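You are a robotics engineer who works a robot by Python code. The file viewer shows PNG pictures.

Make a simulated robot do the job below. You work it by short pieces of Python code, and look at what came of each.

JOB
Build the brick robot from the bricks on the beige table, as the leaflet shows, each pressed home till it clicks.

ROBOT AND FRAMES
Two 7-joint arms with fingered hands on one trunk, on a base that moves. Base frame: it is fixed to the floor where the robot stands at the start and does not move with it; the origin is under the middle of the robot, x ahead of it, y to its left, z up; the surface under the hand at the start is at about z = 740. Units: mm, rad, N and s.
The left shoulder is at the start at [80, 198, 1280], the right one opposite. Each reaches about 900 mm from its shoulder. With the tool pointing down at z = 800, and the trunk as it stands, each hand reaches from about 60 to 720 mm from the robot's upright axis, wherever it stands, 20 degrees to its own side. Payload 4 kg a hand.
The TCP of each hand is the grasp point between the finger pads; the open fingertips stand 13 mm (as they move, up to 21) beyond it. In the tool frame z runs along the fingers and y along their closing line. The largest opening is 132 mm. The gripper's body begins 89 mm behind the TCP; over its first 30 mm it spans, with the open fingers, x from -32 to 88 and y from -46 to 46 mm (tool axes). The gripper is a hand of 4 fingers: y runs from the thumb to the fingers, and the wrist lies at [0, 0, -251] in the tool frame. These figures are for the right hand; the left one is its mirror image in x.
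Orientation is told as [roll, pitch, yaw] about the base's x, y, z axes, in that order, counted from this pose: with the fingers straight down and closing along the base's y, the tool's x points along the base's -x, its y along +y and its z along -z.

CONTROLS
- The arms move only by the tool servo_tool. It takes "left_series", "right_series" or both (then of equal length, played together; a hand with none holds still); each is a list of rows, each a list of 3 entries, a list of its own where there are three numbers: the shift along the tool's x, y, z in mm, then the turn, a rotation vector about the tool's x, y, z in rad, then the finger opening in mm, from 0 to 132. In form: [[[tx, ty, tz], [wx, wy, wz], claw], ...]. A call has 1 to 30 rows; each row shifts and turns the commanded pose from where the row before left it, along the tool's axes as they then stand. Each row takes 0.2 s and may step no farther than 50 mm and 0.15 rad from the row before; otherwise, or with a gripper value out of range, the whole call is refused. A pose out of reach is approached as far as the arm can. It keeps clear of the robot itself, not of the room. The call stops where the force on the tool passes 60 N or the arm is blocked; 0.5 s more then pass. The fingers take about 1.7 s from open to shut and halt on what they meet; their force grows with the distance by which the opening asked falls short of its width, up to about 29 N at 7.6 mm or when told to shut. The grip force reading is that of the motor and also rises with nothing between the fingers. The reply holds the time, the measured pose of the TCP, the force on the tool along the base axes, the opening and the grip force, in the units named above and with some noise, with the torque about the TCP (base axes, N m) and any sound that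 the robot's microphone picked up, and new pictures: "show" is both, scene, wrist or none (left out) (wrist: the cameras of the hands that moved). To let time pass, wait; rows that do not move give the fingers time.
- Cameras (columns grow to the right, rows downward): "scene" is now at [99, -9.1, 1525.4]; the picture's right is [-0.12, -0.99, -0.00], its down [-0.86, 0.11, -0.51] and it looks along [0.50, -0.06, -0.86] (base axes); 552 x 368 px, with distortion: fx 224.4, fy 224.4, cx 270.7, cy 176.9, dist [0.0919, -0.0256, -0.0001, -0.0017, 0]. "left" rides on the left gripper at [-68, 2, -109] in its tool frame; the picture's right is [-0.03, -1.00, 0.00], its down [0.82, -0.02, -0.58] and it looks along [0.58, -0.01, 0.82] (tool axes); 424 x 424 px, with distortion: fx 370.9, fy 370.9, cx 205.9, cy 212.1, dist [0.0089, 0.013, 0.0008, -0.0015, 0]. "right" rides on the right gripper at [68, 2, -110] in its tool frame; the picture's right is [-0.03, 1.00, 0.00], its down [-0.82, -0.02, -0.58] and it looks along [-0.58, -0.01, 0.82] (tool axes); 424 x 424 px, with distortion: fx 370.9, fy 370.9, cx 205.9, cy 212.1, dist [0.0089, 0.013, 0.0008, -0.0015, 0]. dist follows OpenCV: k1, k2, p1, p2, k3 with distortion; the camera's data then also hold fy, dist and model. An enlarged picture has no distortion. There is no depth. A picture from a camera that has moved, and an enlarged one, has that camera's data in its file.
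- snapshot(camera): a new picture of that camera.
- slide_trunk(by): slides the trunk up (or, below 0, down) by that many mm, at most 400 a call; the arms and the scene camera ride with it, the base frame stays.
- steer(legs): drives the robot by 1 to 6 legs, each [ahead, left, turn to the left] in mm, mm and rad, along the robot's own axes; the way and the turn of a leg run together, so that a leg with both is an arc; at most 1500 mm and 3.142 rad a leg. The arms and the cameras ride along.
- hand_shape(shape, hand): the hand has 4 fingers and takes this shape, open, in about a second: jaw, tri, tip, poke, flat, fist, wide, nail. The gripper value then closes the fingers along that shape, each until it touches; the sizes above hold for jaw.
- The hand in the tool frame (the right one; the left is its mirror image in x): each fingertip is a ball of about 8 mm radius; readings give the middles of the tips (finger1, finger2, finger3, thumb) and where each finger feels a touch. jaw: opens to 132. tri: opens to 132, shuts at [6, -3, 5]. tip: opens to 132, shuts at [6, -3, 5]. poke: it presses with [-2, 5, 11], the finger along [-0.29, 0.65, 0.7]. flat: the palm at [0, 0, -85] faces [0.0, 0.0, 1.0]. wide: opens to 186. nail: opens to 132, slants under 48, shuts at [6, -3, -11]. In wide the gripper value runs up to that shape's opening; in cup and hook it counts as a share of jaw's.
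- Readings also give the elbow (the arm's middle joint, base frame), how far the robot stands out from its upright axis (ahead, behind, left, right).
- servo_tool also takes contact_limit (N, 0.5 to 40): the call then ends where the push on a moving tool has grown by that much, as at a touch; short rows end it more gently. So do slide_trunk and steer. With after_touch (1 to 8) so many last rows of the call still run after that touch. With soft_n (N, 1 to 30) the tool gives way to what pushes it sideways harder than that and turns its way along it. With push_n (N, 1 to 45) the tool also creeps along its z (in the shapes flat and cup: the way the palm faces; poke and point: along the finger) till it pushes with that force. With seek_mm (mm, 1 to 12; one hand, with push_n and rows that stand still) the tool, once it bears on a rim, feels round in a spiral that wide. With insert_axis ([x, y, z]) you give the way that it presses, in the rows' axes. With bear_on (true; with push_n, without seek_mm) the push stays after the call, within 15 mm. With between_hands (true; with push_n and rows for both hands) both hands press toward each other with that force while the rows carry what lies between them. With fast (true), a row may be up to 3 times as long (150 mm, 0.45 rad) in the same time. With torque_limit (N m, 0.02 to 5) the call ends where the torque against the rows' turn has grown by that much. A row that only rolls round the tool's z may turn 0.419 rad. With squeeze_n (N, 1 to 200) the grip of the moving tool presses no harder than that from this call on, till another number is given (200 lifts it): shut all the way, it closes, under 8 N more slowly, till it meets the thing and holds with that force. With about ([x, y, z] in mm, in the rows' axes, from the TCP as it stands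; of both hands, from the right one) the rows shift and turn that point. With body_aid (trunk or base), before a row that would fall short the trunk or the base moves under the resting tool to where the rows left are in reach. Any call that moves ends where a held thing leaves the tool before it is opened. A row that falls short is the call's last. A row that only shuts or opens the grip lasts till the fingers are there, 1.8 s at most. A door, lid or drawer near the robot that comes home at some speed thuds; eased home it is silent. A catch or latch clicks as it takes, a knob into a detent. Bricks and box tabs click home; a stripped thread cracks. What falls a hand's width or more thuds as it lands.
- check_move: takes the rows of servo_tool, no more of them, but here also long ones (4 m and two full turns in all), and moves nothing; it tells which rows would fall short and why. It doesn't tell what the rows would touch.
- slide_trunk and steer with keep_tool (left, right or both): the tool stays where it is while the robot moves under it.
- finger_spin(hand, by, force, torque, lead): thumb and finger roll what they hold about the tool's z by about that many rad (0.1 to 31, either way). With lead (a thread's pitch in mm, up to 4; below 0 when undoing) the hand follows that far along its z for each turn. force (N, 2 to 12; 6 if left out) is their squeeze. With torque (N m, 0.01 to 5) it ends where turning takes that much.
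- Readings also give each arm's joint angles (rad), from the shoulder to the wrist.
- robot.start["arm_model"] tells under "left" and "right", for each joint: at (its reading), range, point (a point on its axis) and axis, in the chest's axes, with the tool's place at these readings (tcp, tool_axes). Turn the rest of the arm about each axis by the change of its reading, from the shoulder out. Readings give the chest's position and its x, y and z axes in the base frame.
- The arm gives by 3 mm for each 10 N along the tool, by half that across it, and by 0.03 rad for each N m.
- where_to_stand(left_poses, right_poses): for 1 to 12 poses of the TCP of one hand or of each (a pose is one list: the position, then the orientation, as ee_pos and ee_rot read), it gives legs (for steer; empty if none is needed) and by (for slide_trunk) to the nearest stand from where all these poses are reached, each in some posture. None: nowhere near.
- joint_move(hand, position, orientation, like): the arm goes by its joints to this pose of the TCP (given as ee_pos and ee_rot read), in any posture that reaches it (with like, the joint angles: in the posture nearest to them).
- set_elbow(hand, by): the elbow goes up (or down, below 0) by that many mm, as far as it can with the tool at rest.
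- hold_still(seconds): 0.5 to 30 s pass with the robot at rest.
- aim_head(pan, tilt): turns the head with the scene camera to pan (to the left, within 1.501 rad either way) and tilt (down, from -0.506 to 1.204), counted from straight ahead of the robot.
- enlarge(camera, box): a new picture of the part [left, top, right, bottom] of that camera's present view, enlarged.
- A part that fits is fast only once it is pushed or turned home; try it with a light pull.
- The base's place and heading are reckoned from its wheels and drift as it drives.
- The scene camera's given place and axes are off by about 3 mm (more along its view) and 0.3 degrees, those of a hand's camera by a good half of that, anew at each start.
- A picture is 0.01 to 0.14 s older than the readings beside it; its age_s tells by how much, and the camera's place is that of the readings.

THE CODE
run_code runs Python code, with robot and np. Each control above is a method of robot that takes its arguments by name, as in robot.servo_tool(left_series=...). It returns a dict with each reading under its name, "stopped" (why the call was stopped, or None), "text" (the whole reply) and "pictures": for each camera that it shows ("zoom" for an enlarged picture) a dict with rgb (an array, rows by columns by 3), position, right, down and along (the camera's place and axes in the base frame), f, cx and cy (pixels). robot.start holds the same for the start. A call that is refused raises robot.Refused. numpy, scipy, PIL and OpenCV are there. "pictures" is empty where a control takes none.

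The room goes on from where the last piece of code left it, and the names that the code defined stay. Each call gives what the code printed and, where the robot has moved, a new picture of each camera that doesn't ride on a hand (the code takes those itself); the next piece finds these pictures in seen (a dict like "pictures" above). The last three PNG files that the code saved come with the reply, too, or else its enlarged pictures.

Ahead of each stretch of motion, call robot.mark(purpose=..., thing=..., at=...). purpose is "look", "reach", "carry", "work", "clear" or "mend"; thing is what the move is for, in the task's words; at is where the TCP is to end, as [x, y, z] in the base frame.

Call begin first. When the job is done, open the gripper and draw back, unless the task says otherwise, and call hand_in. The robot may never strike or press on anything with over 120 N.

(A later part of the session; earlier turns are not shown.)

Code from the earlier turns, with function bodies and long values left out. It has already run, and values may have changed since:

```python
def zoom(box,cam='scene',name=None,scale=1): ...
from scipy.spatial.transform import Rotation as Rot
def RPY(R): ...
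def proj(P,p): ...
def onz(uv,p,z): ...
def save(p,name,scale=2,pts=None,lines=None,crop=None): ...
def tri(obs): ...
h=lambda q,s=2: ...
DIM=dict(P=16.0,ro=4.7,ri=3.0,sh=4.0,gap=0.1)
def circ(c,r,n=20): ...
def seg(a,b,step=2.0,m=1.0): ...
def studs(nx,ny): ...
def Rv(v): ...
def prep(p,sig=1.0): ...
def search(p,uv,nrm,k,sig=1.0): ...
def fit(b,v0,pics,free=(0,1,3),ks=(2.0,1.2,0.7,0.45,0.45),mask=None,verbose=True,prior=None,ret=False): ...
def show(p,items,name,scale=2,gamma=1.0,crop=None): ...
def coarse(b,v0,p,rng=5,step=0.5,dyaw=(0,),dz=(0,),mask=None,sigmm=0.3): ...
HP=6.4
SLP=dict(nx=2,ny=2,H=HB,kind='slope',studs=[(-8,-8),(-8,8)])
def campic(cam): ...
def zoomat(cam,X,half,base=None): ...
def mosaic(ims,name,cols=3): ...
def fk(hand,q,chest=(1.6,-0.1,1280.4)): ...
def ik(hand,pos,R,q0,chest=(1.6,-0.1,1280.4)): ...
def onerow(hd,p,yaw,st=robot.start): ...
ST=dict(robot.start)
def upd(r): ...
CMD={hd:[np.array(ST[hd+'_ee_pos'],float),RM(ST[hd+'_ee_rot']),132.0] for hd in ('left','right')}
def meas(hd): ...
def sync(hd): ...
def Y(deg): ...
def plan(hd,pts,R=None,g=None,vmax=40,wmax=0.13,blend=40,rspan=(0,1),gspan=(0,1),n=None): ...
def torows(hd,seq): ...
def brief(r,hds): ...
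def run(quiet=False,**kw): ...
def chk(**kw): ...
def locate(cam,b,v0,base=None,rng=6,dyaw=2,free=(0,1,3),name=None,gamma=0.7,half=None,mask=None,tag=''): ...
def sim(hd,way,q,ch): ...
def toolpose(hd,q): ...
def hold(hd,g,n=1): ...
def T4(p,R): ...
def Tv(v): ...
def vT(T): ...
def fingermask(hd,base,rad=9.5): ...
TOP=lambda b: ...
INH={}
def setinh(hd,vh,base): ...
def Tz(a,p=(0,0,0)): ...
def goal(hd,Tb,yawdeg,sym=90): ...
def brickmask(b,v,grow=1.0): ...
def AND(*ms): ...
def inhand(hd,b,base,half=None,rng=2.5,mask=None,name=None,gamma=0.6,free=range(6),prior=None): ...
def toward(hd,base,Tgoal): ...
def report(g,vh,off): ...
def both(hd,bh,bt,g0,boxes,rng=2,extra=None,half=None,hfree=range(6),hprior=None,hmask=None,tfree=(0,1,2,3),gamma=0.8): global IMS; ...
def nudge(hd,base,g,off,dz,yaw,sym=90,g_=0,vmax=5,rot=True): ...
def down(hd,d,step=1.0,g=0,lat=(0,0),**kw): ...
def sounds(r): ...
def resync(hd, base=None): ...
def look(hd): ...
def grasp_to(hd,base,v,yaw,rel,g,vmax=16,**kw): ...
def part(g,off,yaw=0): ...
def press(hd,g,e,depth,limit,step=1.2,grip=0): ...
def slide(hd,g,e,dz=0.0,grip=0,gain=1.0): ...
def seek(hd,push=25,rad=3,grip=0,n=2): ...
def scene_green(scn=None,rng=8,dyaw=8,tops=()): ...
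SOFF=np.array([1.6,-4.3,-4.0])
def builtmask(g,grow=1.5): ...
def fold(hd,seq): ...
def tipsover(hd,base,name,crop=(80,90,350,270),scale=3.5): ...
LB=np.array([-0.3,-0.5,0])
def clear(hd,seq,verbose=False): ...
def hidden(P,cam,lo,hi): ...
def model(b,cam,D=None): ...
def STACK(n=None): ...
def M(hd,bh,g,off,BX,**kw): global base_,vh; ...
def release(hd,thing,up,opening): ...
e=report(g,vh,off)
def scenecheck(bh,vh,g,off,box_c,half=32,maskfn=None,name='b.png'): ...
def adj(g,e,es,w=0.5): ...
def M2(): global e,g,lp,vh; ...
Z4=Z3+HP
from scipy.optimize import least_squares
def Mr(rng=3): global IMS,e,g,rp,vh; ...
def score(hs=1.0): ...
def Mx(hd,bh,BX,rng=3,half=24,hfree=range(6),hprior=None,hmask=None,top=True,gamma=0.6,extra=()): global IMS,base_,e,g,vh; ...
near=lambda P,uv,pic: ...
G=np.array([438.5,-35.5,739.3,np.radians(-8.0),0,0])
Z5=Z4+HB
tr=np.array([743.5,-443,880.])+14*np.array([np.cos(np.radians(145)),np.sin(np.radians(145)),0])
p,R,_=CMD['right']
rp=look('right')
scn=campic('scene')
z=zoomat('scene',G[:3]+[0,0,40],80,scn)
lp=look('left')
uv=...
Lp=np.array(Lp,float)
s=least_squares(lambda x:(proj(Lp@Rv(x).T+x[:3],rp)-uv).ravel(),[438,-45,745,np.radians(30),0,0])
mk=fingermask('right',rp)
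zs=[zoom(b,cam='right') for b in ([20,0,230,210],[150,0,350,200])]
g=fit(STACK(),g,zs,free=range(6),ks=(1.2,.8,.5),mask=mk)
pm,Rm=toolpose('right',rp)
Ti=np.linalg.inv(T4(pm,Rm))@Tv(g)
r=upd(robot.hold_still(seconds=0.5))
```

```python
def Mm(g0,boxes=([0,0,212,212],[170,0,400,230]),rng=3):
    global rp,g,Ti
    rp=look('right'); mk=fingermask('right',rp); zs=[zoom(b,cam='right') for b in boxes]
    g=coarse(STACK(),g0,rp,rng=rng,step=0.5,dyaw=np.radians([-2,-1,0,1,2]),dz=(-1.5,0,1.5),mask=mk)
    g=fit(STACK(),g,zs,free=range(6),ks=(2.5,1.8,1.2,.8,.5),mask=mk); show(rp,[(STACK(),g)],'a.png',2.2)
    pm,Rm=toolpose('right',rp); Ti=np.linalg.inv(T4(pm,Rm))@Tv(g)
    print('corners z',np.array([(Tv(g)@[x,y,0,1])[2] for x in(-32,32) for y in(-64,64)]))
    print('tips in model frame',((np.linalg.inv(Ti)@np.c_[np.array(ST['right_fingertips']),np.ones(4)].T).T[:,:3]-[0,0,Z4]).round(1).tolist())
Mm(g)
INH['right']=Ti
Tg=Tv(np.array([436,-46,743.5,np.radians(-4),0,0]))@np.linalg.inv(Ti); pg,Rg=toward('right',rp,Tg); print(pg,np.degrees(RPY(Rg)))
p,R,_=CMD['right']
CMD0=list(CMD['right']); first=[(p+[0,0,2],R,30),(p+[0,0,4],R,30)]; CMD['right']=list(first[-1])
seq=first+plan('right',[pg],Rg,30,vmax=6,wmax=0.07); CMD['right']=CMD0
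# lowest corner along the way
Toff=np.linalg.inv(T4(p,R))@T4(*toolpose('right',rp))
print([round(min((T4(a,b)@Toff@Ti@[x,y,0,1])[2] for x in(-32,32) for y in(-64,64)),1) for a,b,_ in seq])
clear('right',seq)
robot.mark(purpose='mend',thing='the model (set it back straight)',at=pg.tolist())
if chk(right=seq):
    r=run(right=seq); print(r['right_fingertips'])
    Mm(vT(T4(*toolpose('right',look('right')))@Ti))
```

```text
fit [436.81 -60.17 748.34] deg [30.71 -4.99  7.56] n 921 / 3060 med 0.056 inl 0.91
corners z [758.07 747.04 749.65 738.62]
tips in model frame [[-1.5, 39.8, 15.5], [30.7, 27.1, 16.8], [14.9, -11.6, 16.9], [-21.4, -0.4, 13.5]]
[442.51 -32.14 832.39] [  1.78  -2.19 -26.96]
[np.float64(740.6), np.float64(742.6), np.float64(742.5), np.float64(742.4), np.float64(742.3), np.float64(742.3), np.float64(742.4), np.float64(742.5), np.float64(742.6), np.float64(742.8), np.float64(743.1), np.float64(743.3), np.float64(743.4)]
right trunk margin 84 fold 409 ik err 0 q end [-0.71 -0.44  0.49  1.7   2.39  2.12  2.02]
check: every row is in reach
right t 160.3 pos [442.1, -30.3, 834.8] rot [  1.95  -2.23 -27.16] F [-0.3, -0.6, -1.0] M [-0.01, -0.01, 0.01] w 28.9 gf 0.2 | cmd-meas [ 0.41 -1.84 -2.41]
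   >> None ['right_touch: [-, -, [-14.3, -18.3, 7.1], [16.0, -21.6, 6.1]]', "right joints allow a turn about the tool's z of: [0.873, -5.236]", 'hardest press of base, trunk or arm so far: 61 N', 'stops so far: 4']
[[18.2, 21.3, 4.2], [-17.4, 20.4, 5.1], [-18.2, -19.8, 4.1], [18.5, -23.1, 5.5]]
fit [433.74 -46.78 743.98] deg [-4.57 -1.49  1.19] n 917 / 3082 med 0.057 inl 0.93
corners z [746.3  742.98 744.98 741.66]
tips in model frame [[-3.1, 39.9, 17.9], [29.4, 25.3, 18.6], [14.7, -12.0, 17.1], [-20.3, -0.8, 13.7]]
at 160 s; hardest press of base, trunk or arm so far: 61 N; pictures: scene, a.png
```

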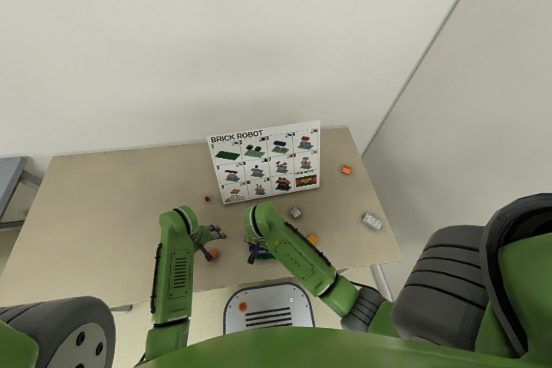

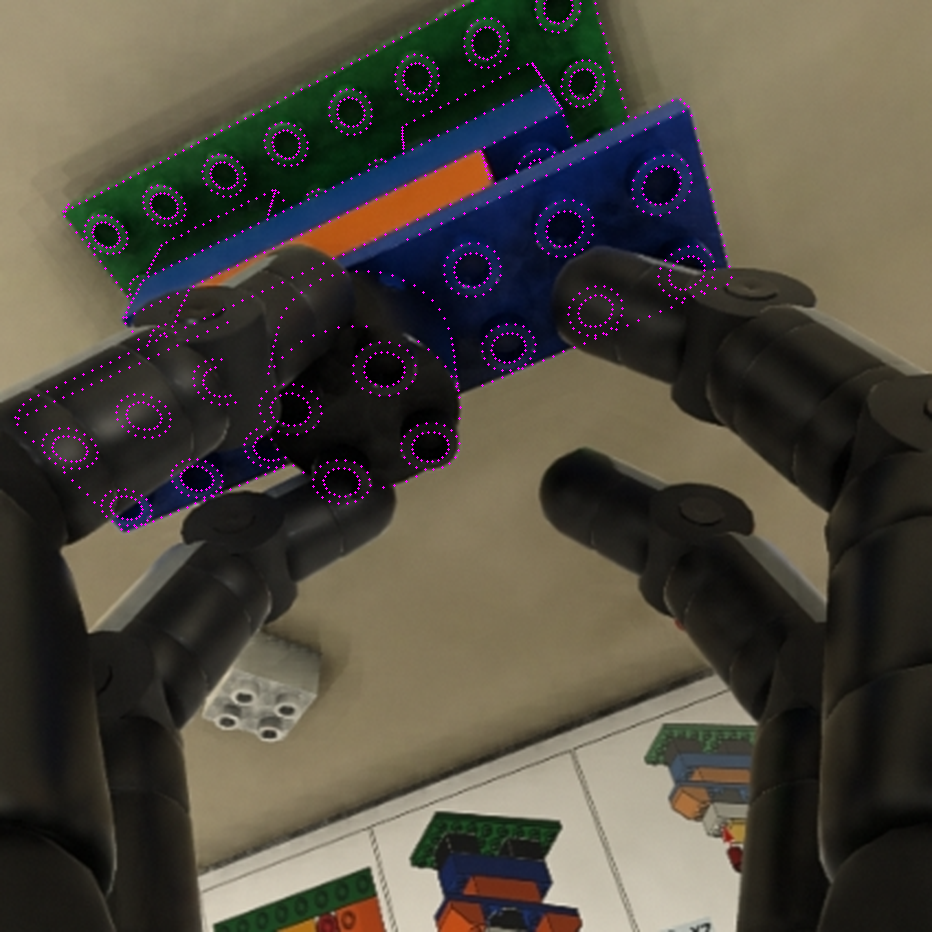

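```python
def rot_about(p,R,axis_tool,pt_tool,ang):
    Q=R@Rot.from_rotvec(np.array(axis_tool)/np.linalg.norm(axis_tool)*ang).as_matrix(); return p+R@pt_tool-Q@pt_tool,Q
p,R,_=CMD['right']; tips=np.array(ST['right_fingertips']); pt=(tips[2]+tips[3])/2; ax=tips[3]-tips[2]
seq=[(p+[0,0,-2],R,30),(p+[0,0,-4],R,30),(p+[0,0,-5.5],R,30)]
for i in range(1,7):
    a,Q=rot_about(p+[0,0,-5.5-0.4*i],R,ax,pt,np.radians(10)*i/6); seq.append((a,Q,30))
print(np.degrees(RPY(seq[-1][1])),seq[-1][0]-251*seq[-1][1][:,2],ST['left_ee_pos'])
r=run(right=seq,contact_limit=20); print(r['right_fingertips'])
Mm(np.array([g[0],g[1],739.3,g[3],0,0]),rng=5)
```

```text
[ -8.16  -3.1  -27.29] [ 447.39    6.12 1068.84] [456.5, 175.2, 811.9]
right t 162.8 pos [444.0, -27.7, 829.9] rot [ -6.99  -2.58 -27.73] F [-0.5, 0.1, 13.8] M [0.42, 0.13, -0.05] w 29.5 gf 1.4 | cmd-meas [-0.99 -3.99 -9.16]
   >> None ['right_touch: [[22.5, 16.5, 12.6], -, [-14.3, -22.8, 4.1], [15.8, -24.5, 5.0]]', "right joints allow a turn about the tool's z of: [1.047, -5.236]", 'hardest press of base, trunk or arm so far: 61 N', 'stops so far: 4']
[[17.9, 18.4, 2.3], [-18.9, 20.5, 4.9], [-18.5, -22.8, 4.9], [19.0, -24.7, 6.6]]
fit [435.66 -43.93 738.92] deg [-6.07  0.05  0.48] n 867 / 3018 med 0.055 inl 0.92
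corners z [739.13 739.25 738.6  738.72]
tips in model frame [[-4.0, 39.2, 13.5], [31.0, 27.3, 12.6], [14.5, -12.4, 17.8], [-21.0, -0.6, 14.4]]
at 163 s; hardest press of base, trunk or arm so far: 61 N; pictures: scene, a.png
```

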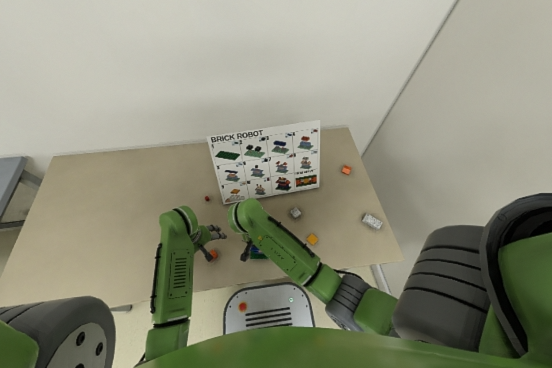

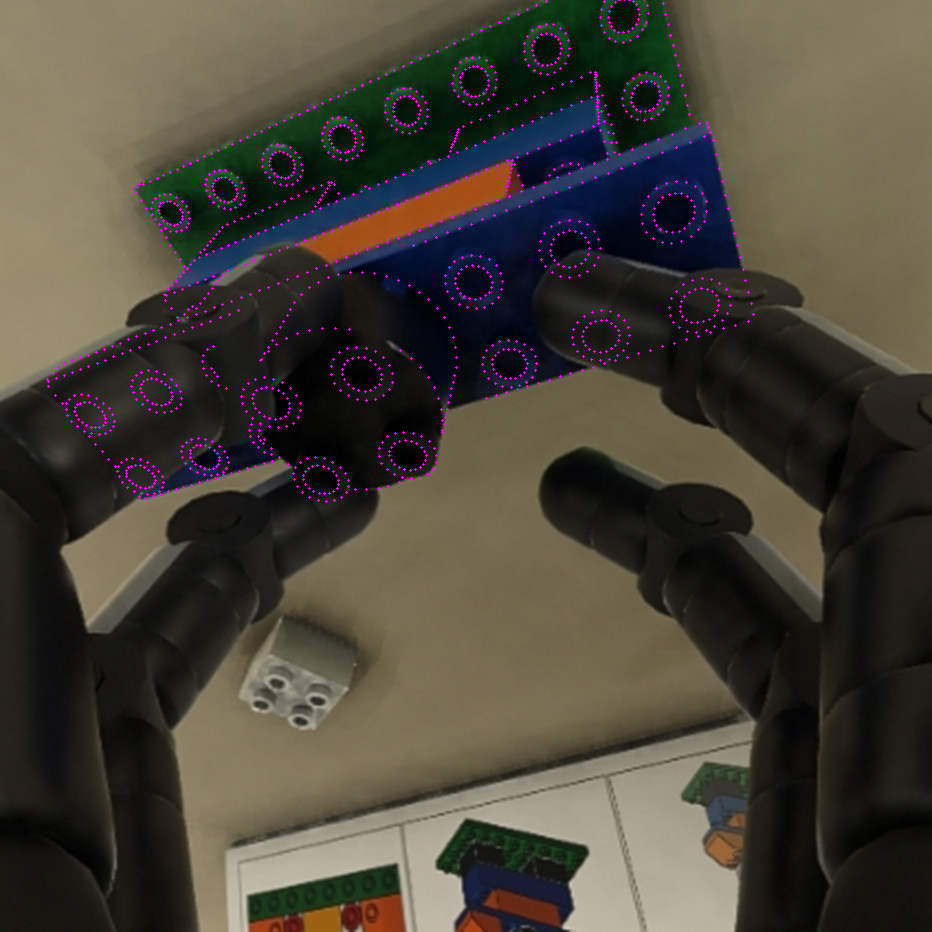

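```python
p,R,_=CMD['right']
seq=[(p+R@[0,-(o-30)/2,0],R,o) for o in (34,38,42,46,50)]
r=run(right=seq+seq[-1:]); print(r['right_fingertips'])
Mm(np.array([g[0],g[1],739.3,g[3],0,0]),rng=6)
```

```text
right t 164.5 pos [439.3, -38.2, 830.7] rot [ -6.93  -2.64 -27.56] F [-2.3, -4.2, 14.2] M [0.44, 0.16, 0.16] w 49.0 gf 0.1 | cmd-meas [-0.9  -2.25 -8.54]
   >> None ['right_touch: [[22.7, 27.5, 11.5], -, -, -]', "right joints allow a turn about the tool's z of: [1.047, -5.236]", 'hardest press of base, trunk or arm so far: 61 N', 'stops so far: 4']
[[18.2, 29.5, 3.0], [-18.2, 33.2, 5.4], [-17.9, -33.3, 6.4], [18.1, -32.9, 4.8]]
fit [435.01 -44.04 739.42] deg [-6.22  0.06  0.42] n 979 / 3050 med 0.062 inl 0.91
corners z [739.59 739.72 739.12 739.26]
tips in model frame [[-4.9, 37.8, 13.4], [30.3, 27.7, 12.5], [5.6, -33.6, 19.5], [-27.7, -20.0, 19.2]]
at 164 s; hardest press of base, trunk or arm so far: 61 N; pictures: scene, a.png
```

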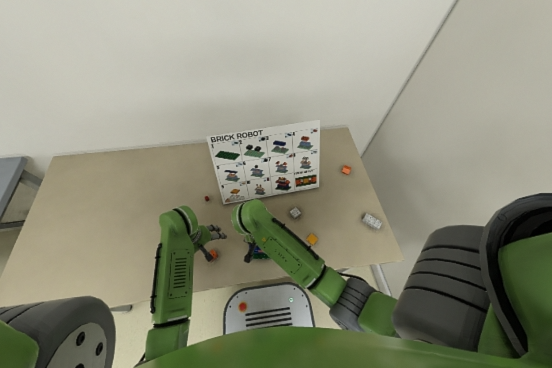

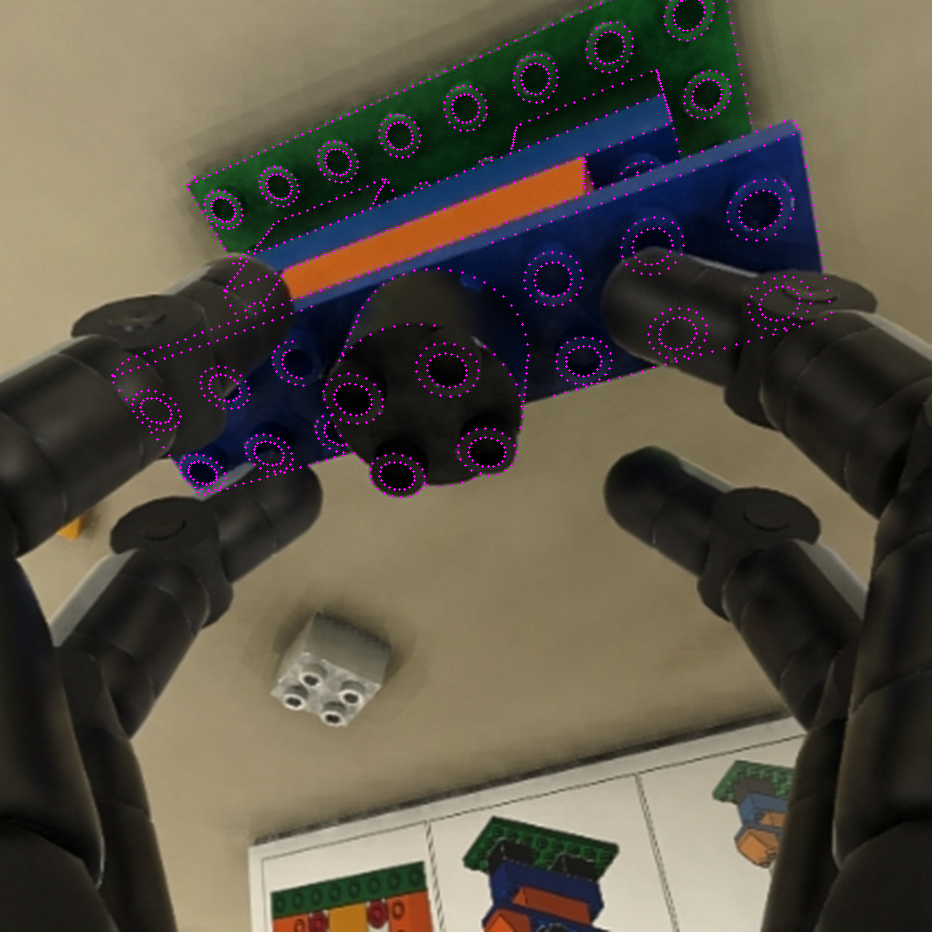

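```python
G=np.array([g[0],g[1],739.3,g[3],0,0])
r=upd(robot.hand_shape(shape='tip',hand='left')); CMD['left'][2]=132
lp=look('left'); IMS=[]
v=locate('left',SLP,[440,162,739,np.radians(36.1)],lp,free=(0,1,2,3)); mosaic(IMS,'a.png')
pin=(Tv(v)@[-4,0,0,1])[:3]; Rl=Y(np.degrees(v[3])+180)
pg,Rg=toward('left',lp,T4(pin-Rl@(LB+[-18,0,18.0]),Rl)); print(pg)
sl=plan('left',[pg+[0,0,26],pg],Rg,46,vmax=9,blend=10,gspan=(0,.7))
p,R,_=CMD['right']; p=p.copy()
first=[(p+R@[0,-1,0]+[0,0,4],R,50),(p+R@[0,-2,0]+[0,0,11],R,50)]; CMD0=list(CMD['right']); CMD['right']=list(first[-1])
sr=first+plan('right',[p+[0,0,62],[530,-150,890],[600,-370,885],tr],Y(145),48,vmax=38,wmax=0.145,blend=50,rspan=(.07,.97)); CMD['right']=CMD0
sl=hold('left',132,len(sr)-len(sl))+sl; print(len(sr)); clear('right',sr); clear('left',sl[-10:])
for a,b,_ in sr[:9]: print(a,np.degrees(RPY(b)))
```

```text
left  fit [440.47 162.86 741.47] deg [36.14  0.    0.  ] n 164 / 192 med 0.058 inl 0.97
[454.76 170.48 761.22]
27
right trunk margin 39 fold 395 ik err 0 q end [ 0.4   0.59  0.49  0.39  2.59  1.78 -1.91]
left trunk margin 44 fold 398 ik err 0 q end [-0.02 -0.43  0.25  1.72  2.55  1.87  1.63]
[437.94 -41.33 826.3 ] [ -8.16  -3.1  -27.29]
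[437.48 -42.21 833.44] [ -8.16  -3.1  -27.29]
[437.65 -41.88 842.96] [ -8.16  -3.1  -27.29]
[438.19 -41.45 862.  ] [ -8.16  -3.1  -27.29]
[447.89 -52.09 879.56] [ -8.25  -2.75 -22.54]
[462.79 -69.65 885.24] [ -8.34  -2.13 -14.3 ]
[478.05 -87.87 886.69] [-8.33 -1.5  -6.06]
[ 493.32 -106.13  887.66] [-8.24 -0.88  2.18]
[ 508.16 -124.74  888.55] [-8.06 -0.27 10.42]
at 165 s; hardest press of base, trunk or arm so far: 61 N; pictures: scene, a.png
```

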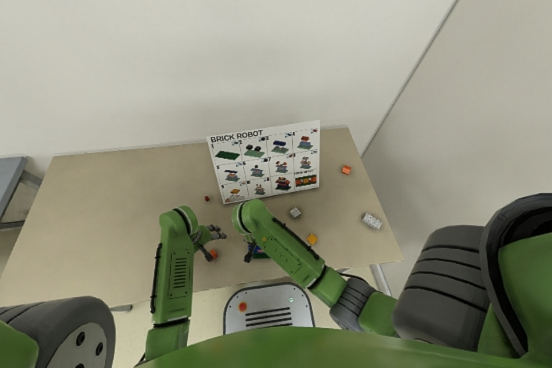

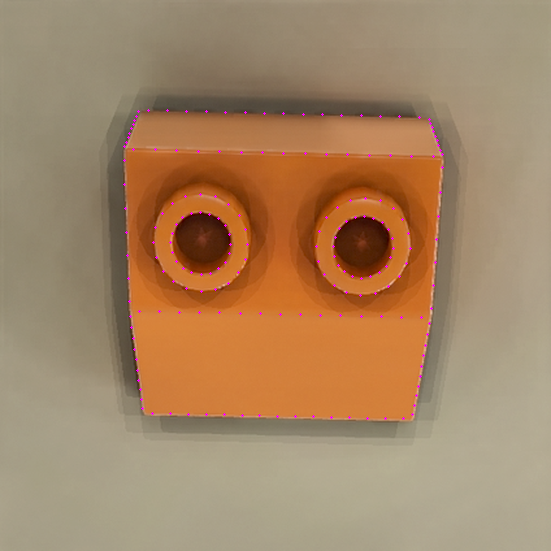

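```python
v[2]=739.6; v=locate('left',SLP,v,lp,rng=1.5,dyaw=0,free=(0,1,3))
pin=(Tv(v)@[-4,0,0,1])[:3]; pg,Rg=toward('left',lp,T4(pin-Rl@(LB+[-18,0,18.0]),Rl)); print(pg)
sl=plan('left',[pg+[0,0,26],pg],Rg,46,vmax=9,blend=10,gspan=(0,.7)); sl=hold('left',132,len(sr)-len(sl))+sl
robot.mark(purpose='reach',thing='orange slopes (left hand: near one, right hand: far one)',at=pg.tolist())
if chk(left=sl,right=sr):
    r=run(left=sl,right=sr); print(r['left_fingertips'])
    lp=look('left'); IMS=[]
    v=locate('left',SLP,v,lp,rng=3,free=(0,1,2,3),half=26)
    pm,Rm=toolpose('left',lp); print('slope in tool',Rm.T@(v[:3]-pm))
    scn=campic('scene'); g0=G.copy(); g0[:3]-=SOFF
    gs=locate('scene',STACK(),g0,scn,rng=6,dyaw=4,tag='stack'); print(gs[:3]+SOFF); mosaic(IMS,'a.png')
```

```text
left  fit [440.84 163.06 739.6 ] deg [36.01  0.    0.  ] n 152 / 192 med 0.064 inl 0.82
[455.13 170.68 759.35]
check: every row is in reach
left t 171.9 pos [454.9, 170.6, 757.1] rot [   0.11    0.17 -143.58] F [0.6, -0.6, -0.1] M [0.03, -0.04, -0.01] w 45.8 gf 0.1 | cmd-meas [0.23 0.08 2.25]
right t 171.9 pos [730.5, -435.4, 881.8] rot [  0.    -0.06 144.9 ] F [-0.5, 0.8, -0.3] M [-0.02, -0.01, -0.01] w 47.8 gf 0.0 | cmd-meas [ 1.53  0.43 -1.8 ]
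   >> None ["left joints allow a turn about the tool's z of: [4.712, -1.222]", "right joints allow a turn about the tool's z of: [4.887, -1.047]", 'hardest press of base, trunk or arm so far: 61 N', 'stops so far: 4']
[[-17.6, 30.7, 4.8], [17.9, 30.4, 4.1], [18.3, -30.2, 4.8], [-19.8, -31.3, 4.9]]
left  fit [439.17 163.09 742.1 ] deg [35.84  0.    0.  ] n 161 / 192 med 0.069 inl 0.87
slope in tool [-16.38  -4.69  16.42]
scene stack fit [439.8  -36.22 743.3 ] deg [-8.96  0.    0.  ] n 570 / 1595 med 0.138 inl 0.69
[441.4  -40.52 739.3 ]
at 172 s; hardest press of base, trunk or arm so far: 61 N; pictures: scene, a.png
```

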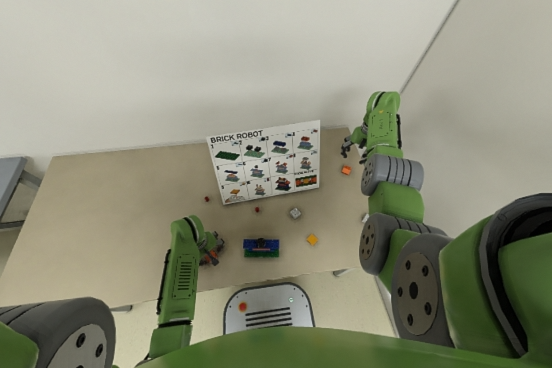

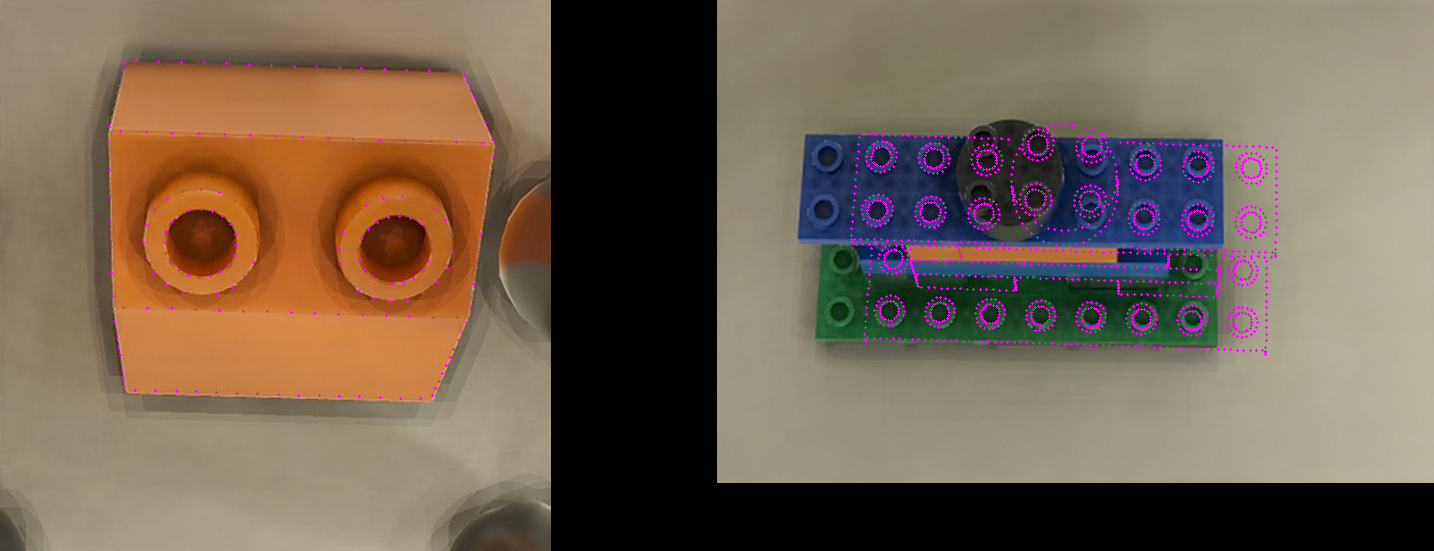

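```python
IMS=[]; g0=gs.copy(); g0[:3]+=Rv(gs)@[0,16,0]
gs=locate('scene',STACK(),g0,scn,rng=2,dyaw=2,tag='stack'); G=np.r_[gs[:2]+SOFF[:2]+[0.8,0],739.3,gs[3],0,0]; print(G)
zz=[zoomat('left',v[:3]+[0,0,14],24,lp) for i in range(2)]
for gp in (0.05,0.15,0.25,0.35):
  for sh in (4.0,4.2,4.4):
    DIM.update(gap=gp,sh=sh); w,obs=fit(SLP,v,zz,free=(0,1,2,3),ks=(.8,.6,.5),verbose=False,ret=True)
    rr=np.concatenate([((proj(P@Rv(w).T+w[:3],p)-q)*n).sum(1)/s_ for p,P,q,n,gg_,s_,lab,_ in obs]); print(gp,sh,len(rr),round(1000*np.mean(np.minimum(abs(rr),.3))),w[:3])
DIM.update(gap=0.35,sh=4.2)
w=fit({**SLP,'body':False},v,zz,free=(0,1,2,3),ks=(.8,.6,.5))
mosaic(IMS,'a.png')
```

```text
scene stack fit [443.02 -20.32 743.3 ] deg [-7.83  0.    0.  ] n 1068 / 1596 med 0.102 inl 0.68
[445.42 -24.62 739.3   -0.14   0.     0.  ]
0.05 4.0 342 84 [439.74 163.64 740.41]
0.05 4.2 342 92 [439.71 163.61 740.36]
0.05 4.4 340 109 [439.73 163.64 740.21]
0.15 4.0 357 78 [439.57 163.47 740.94]
0.15 4.2 337 82 [439.48 163.4  740.99]
0.15 4.4 333 98 [439.51 163.42 740.76]
0.25 4.0 352 73 [439.39 163.3  741.46]
0.25 4.2 354 87 [439.32 163.24 741.47]
0.25 4.4 337 94 [439.32 163.23 741.32]
0.35 4.0 342 78 [439.18 163.1  742.1 ]
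0.35 4.2 328 89 [439.14 163.05 742.08]
0.35 4.4 324 101 [439.09 163.02 742.02]
fit [439.41 163.33 741.11] deg [35.98  0.    0.  ] n 158 / 160 med 0.021 inl 0.96
at 172 s; hardest press of base, trunk or arm so far: 61 N; pictures: a.png
```

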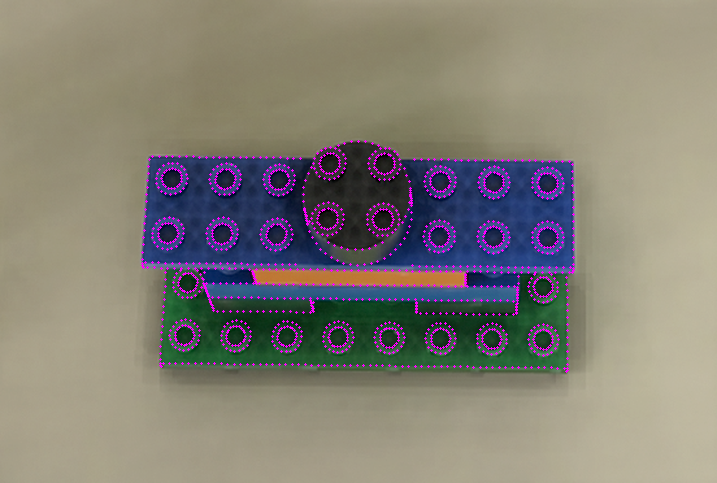

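```python
DIM.update(gap=0.2,sh=4.0)
v=fit(SLP,w,zz,free=(0,1,2,3),ks=(.6,.5)); pin=(Tv(v)@[-4,0,0,1])[:3]; Rl=Y(np.degrees(v[3])+180)
pg,Rg=toward('left',lp,T4(pin-Rl@(LB+[-18,0,17.8]),Rl)); p,R,_=CMD['left']; print(pg-p)
robot.mark(purpose='reach',thing='orange slope (near one)',at=pg.tolist())
r=run(left=[((p+pg)/2,Rg,46),(pg,Rg,42),(pg,Rg,0)]); print(r['left_fingertips'])
lp=look('left'); INH['left']=T4(LB+[-14,0,17.3],(np.linalg.inv(T4(*toolpose('left',lp)))@Tv(v))[:3,:3]); IMS=[]
vh=inhand('left',SLP,lp,half=26); mosaic(IMS,'a.png'); save(lp,'b.png',1.6)
```

```text
fit [439.49 163.39 741.18] deg [35.96  0.    0.  ] n 353 / 384 med 0.045 inl 0.93
[-3.7   2.4   0.39]
left t 173.7 pos [450.5, 173.4, 757.1] rot [   0.      0.29 -144.16] F [0.7, 0.2, -0.7] M [0.0, 0.02, 0.04] w 26.8 gf 0.1 | cmd-meas [ 0.93 -0.32  2.64]
   >> None ["left joints allow a turn about the tool's z of: [4.712, -1.396]", 'hardest press of base, trunk or arm so far: 61 N', 'stops so far: 4']
[[-18.2, 25.4, 5.6], [19.1, 17.5, 4.9], [18.7, -17.4, 5.1], [-19.0, -20.7, 5.0]]
held fit [440.33 163.89 739.75] deg [36.1   1.5  -0.51] n 357 / 384 med 0.032 inl 0.99
   in tool [-14.56   0.81  16.97]
at 174 s; hardest press of base, trunk or arm so far: 61 N; pictures: scene, a.png, b.png
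```

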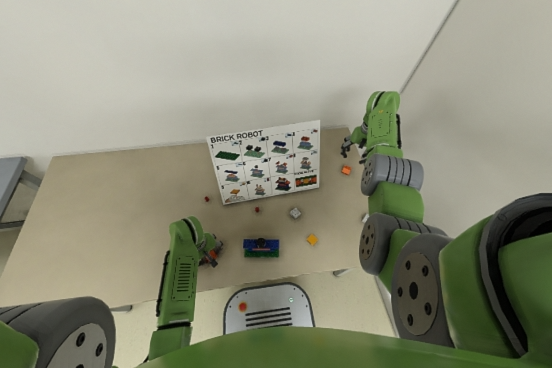

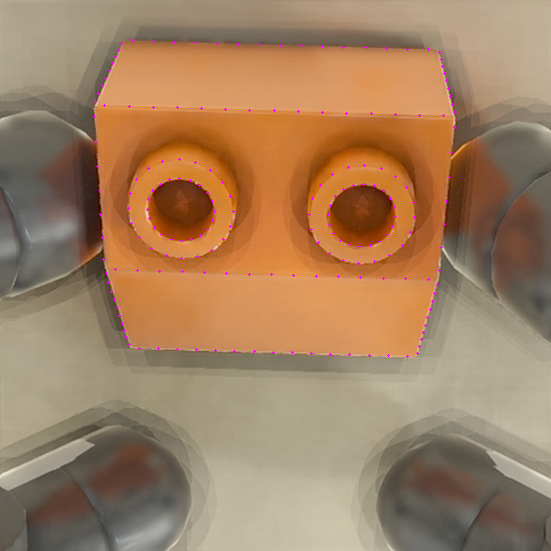

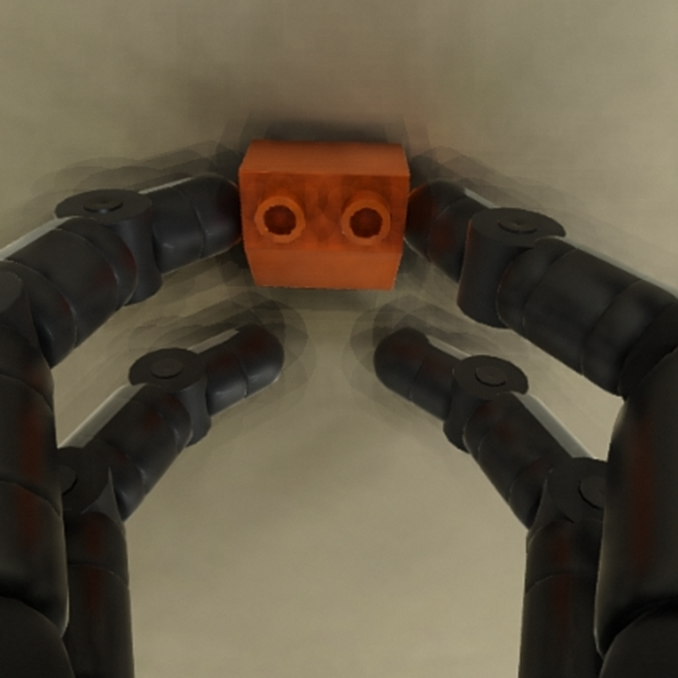

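```python
r=run(left=hold('left',0,4)); print(r['left_fingertips'])
lp=look('left'); IMS=[]; vh=inhand('left',SLP,lp,half=26); mosaic(IMS,'a.png')
```

```text
left t 175.0 pos [450.5, 173.4, 757.1] rot [   0.      0.29 -144.16] F [0.6, -0.2, -0.4] M [-0.02, -0.04, -0.01] w 17.8 gf 28.9 | cmd-meas [ 0.93 -0.32  2.64]
   >> None ['left_touch: [[-18.1, 17.4, 4.0], -, -, [-19.5, -14.9, 4.8]]', "left joints allow a turn about the tool's z of: [4.712, -1.396]", 'hardest press of base, trunk or arm so far: 61 N', 'stops so far: 4']
[[-18.1, 22.2, 4.0], [18.8, 4.8, 4.2], [18.0, -5.3, 3.5], [-19.4, -20.1, 4.1]]
held fit [439.94 164.34 740.05] deg [36.1  -1.04 -0.16] n 339 / 384 med 0.036 inl 1.00
   in tool [-14.62   0.22  16.68]
at 175 s; hardest press of base, trunk or arm so far: 61 N; pictures: scene, a.png
```

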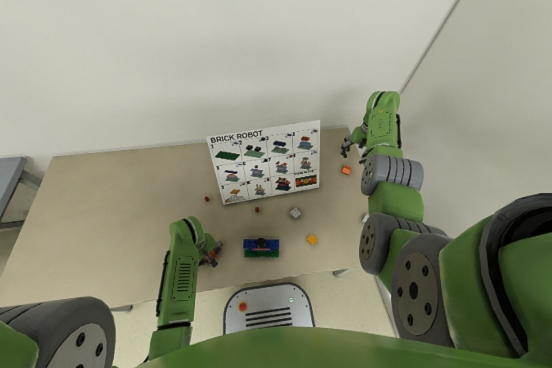

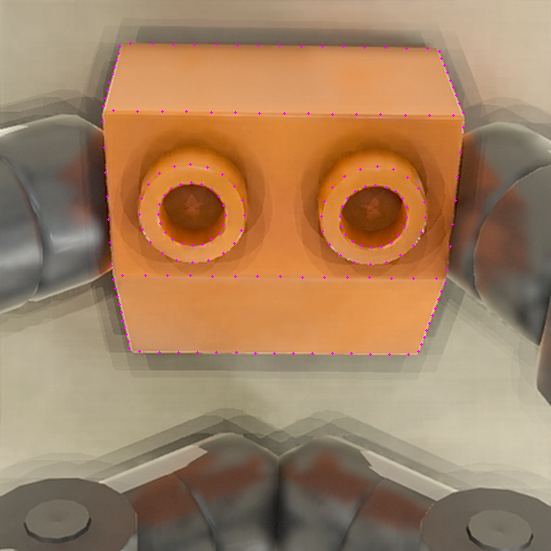

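```python
def goalS(hd,g,off,yaw,dz=0): return Tv(g)@Tz(yaw,(off[0],off[1],off[2]+dz))@np.linalg.inv(INH[hd])
off=(0,-48,Z4); SY=-np.pi/2
T=goalS('left',G,off,SY); print(T[:3,3],np.degrees(RPY(T[:3,:3])))
hov=T[:3,3]+[0,0,11]+[1,0,1]; p0=CMD['left'][0]
seq=plan('left',[p0+[8,0,70],[515,90,858],[500,-60,868],hov+[4,0,26],hov],T[:3,:3],0,vmax=36,wmax=0.145,blend=40,rspan=(.07,.9)); clear('left',seq); print(len(seq))
robot.mark(purpose='carry',thing='orange slope (right shoulder)',at=T[:3,3].tolist())
if chk(left=seq):
    r=run(left=seq+seq[-1:]*3); print(r['left_fingertips'])
    lp=look('left'); save(lp,'b.png',2)
```

```text
[436.76 -86.65 826.38] [-1.04 -0.02 81.97]
left trunk margin 46 fold 392 ik err 0 q end [-0.89 -0.28  0.54  1.49  2.37  2.17 -0.01]
22
check: every row is in reach
left t 180.1 pos [437.3, -86.9, 834.7] rot [-1.26 -0.4  82.28] F [-0.2, 1.0, -0.9] M [0.01, 0.0, 0.01] w 18.6 gf 29.0 | cmd-meas [0.46 0.25 3.68]
   >> None ['left_touch: [[-17.9, 16.3, 4.8], -, -, [-19.0, -14.2, 4.5]]', "left joints allow a turn about the tool's z of: [3.142, -2.967]", 'hardest press of base, trunk or arm so far: 61 N', 'stops so far: 4']
[[-18.1, 22.2, 4.0], [18.2, 4.1, 4.5], [18.0, -5.3, 3.5], [-19.5, -18.8, 4.2]]
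at 180 s; hardest press of base, trunk or arm so far: 61 N; pictures: scene, b.png
```

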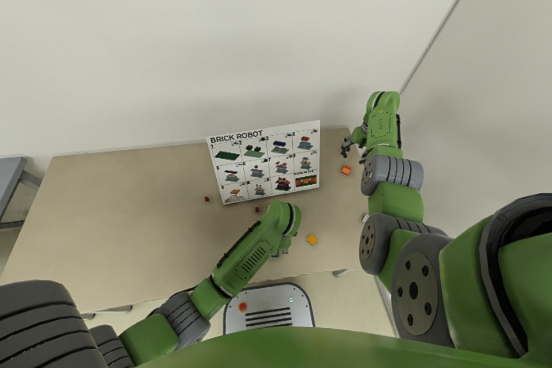

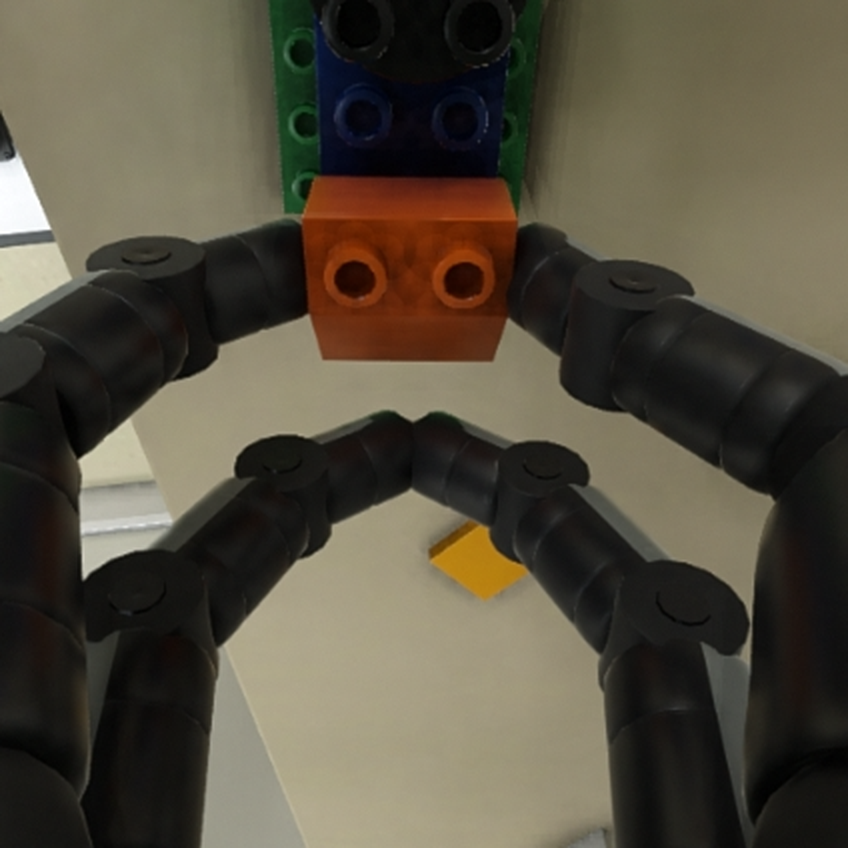

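```python
BX=[[130,0,240,110],[185,0,295,110]]
g=G.copy(); Mx('left',SLP,BX,rng=5,half=24,top=False,gamma=0.9)
```

```text
held fit [439.12 -71.74 818.08] deg [-96.93   1.01   1.04] n 344 / 384 med 0.033 inl 1.00
   in tool [-14.81   0.61  16.45]
stack fit [445.4  -24.54 739.83] deg [-7.88 -0.17  0.14] n 316 / 2414 med 0.051 inl 0.89
ERR xyz yaw roll pitch [0.06 0.16 7.7  0.95 1.15 1.2 ]
at 180 s; hardest press of base, trunk or arm so far: 61 N; pictures: a.png
```

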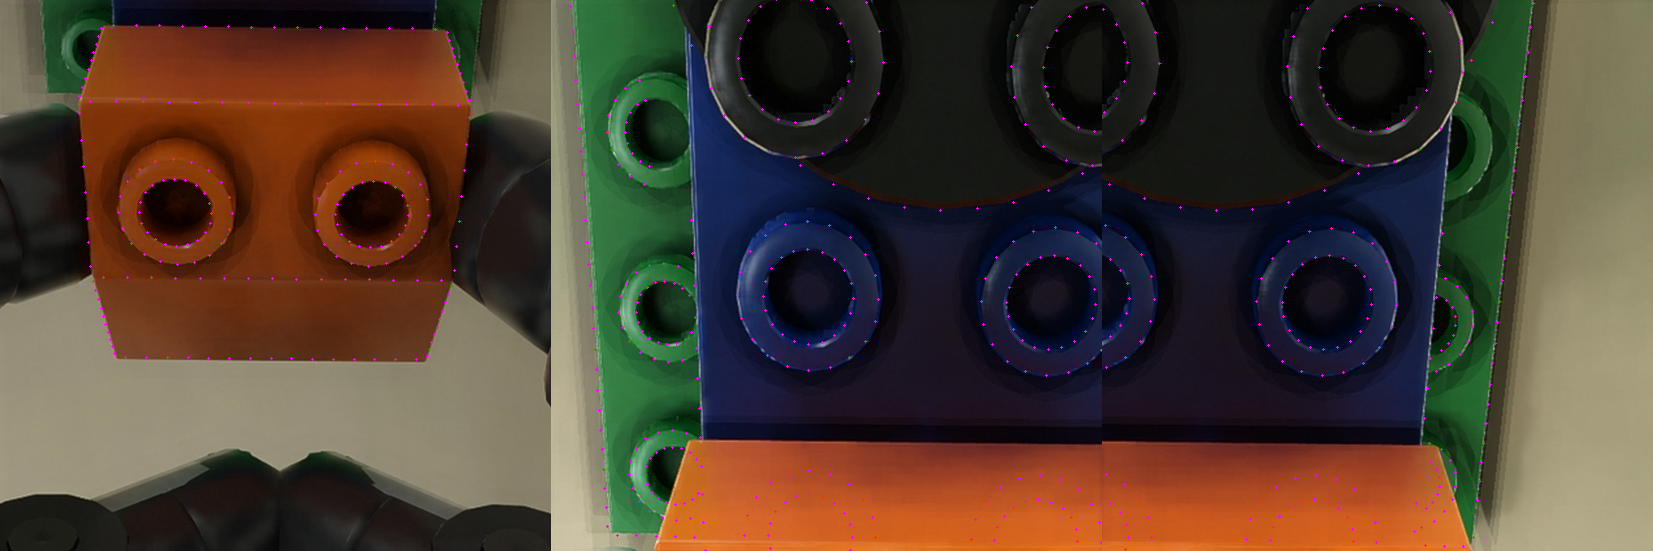

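```python
def nudgeS(hd,yaw,dz,vmax=3):
    p,R=toward(hd,base_,goalS(hd,g,off,yaw,dz)); return run(**{hd:plan(hd,[p],R,0,vmax=vmax)})
r=nudgeS('left',SY,5.6)
Mx('left',SLP,BX,rng=3,half=24,top=False,gamma=0.9)
if np.hypot(*e[:2])>0.7:
    r=slide('left',g,e,dz=min(0,5.0-e[2])); Mx('left',SLP,BX,rng=3,half=24,top=False,gamma=0.9)
if np.hypot(*e[:2])<=0.7:
    robot.mark(purpose='work',thing='orange slope (right shoulder)',at=(np.array(ST['left_ee_pos'])-[0,0,e[2]]).tolist())
    r=down('left',e[2]-0.3,step=1.1,lat=-(Rv(g)@np.r_[e[:2],0])[:2]*0.6,contact_limit=10); Mx('left',SLP,BX,rng=3,half=24,top=False,gamma=0.9)
```

```text
left t 180.8 pos [438.3, -86.5, 834.7] rot [-0.17  1.09 81.3 ] F [-0.4, -0.6, 0.5] M [-0.01, 0.01, 0.03] w 18.6 gf 29.2 | cmd-meas [-0.51  0.02  1.88]
   >> None ['left_touch: [[-17.7, 17.0, 3.7], -, -, [-18.5, -13.7, 4.3]]', "left joints allow a turn about the tool's z of: [3.142, -2.967]", 'hardest press of base, trunk or arm so far: 61 N', 'stops so far: 4']
held fit [439.02 -72.72 817.72] deg [-98.05  -0.12  -0.53] n 339 / 384 med 0.030 inl 0.99
   in tool [-14.82   0.62  16.43]
stack fit [444.86 -24.89 740.56] deg [-8.   -0.21  0.14] n 307 / 2344 med 0.052 inl 0.91
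ERR xyz yaw roll pitch [ 0.68 -0.47  6.58 -0.05  0.03 -0.32]
left t 181.5 pos [437.8, -87.0, 831.9] rot [-0.17  1.09 81.3 ] F [0.8, -1.1, -0.2] M [-0.01, 0.01, -0.02] w 18.7 gf 28.8 | cmd-meas [-0.62  1.07  3.1 ]
   >> None ['left_touch: [[-18.0, 16.6, 3.9], -, -, [-18.4, -13.3, 3.1]]', "left joints allow a turn about the tool's z of: [3.142, -2.967]", 'hardest press of base, trunk or arm so far: 61 N', 'stops so far: 4']
held fit [440.04 -72.27 816.58] deg [-99.58  -0.01  -1.45] n 340 / 384 med 0.036 inl 1.00
   in tool [-14.13   0.68  16.18]
stack fit [446.63 -23.97 741.04] deg [-7.95 -0.13  0.13] n 312 / 2330 med 0.052 inl 0.91
ERR xyz yaw roll pitch [-0.03 -0.93  5.03 -1.64  0.12 -1.32]
at 182 s; hardest press of base, trunk or arm so far: 61 N; pictures: scene, a.png
```

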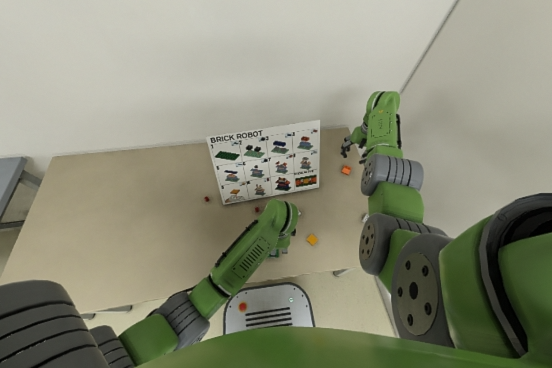

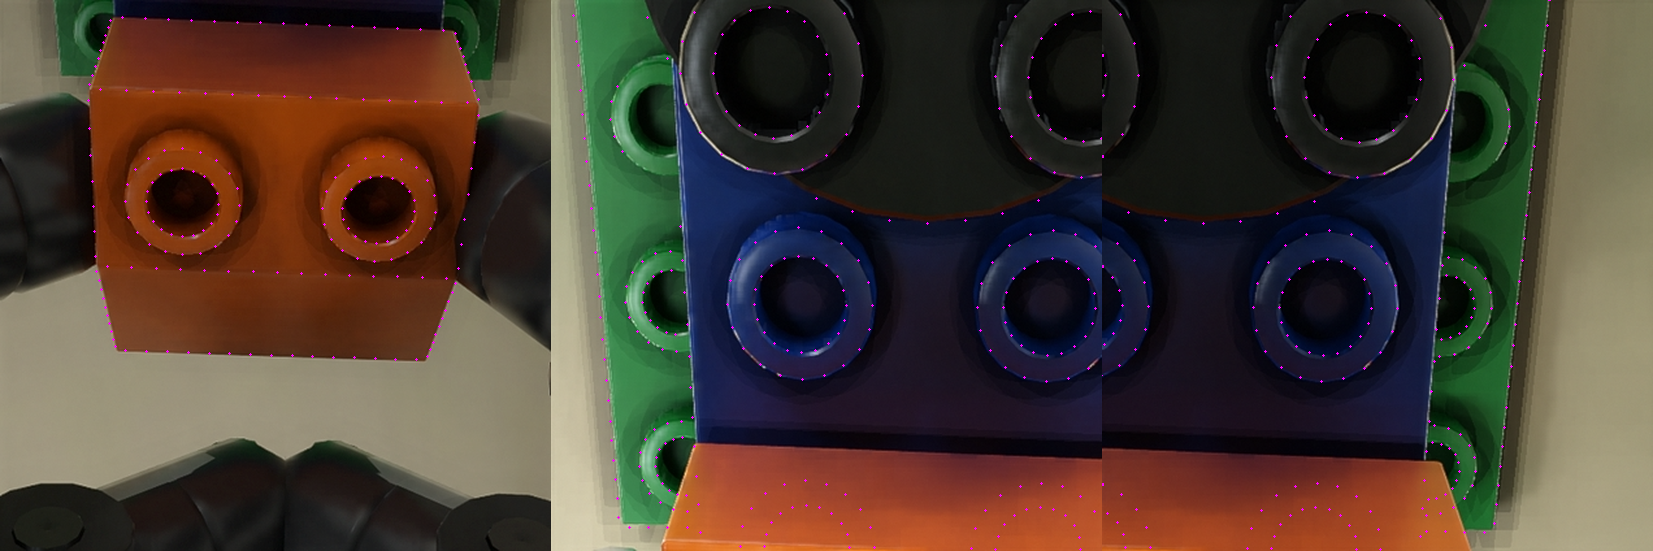

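```python
r=nudgeS('left',SY,4.9)
Mx('left',SLP,BX,rng=3,half=24,top=False,gamma=0.9)
if np.hypot(*e[:2])<=0.75:
    robot.mark(purpose='work',thing='orange slope (right shoulder)',at=(np.array(ST['left_ee_pos'])-[0,0,e[2]]).tolist())
    r=down('left',e[2]-0.8,step=1.1,lat=-(Rv(g)@np.r_[e[:2],0])[:2]*0.6,contact_limit=10); Mx('left',SLP,BX,rng=3,half=24,top=False,gamma=0.9)
```

```text
left t 182.6 pos [437.7, -86.2, 830.3] rot [-0.11 -0.46 82.79] F [0.2, 0.1, -0.3] M [0.03, 0.0, 0.01] w 18.7 gf 28.8 | cmd-meas [0.01 0.77 4.24]
   >> None ['left_touch: [[-18.9, 16.2, 3.3], -, -, [-18.4, -14.5, 4.2]]', "left joints allow a turn about the tool's z of: [3.142, -2.967]", 'hardest press of base, trunk or arm so far: 61 N', 'stops so far: 4']
held fit [438.89 -70.75 814.31] deg [-98.13  -0.17   0.26] n 353 / 384 med 0.034 inl 0.99
   in tool [-14.11   0.7   16.34]
stack fit [445.54 -24.65 739.53] deg [-8.01 -0.14  0.13] n 321 / 2350 med 0.048 inl 0.86
ERR xyz yaw roll pitch [-0.33  1.24  4.27 -0.13 -0.04  0.4 ]
at 183 s; hardest press of base, trunk or arm so far: 61 N; pictures: scene, a.png
```

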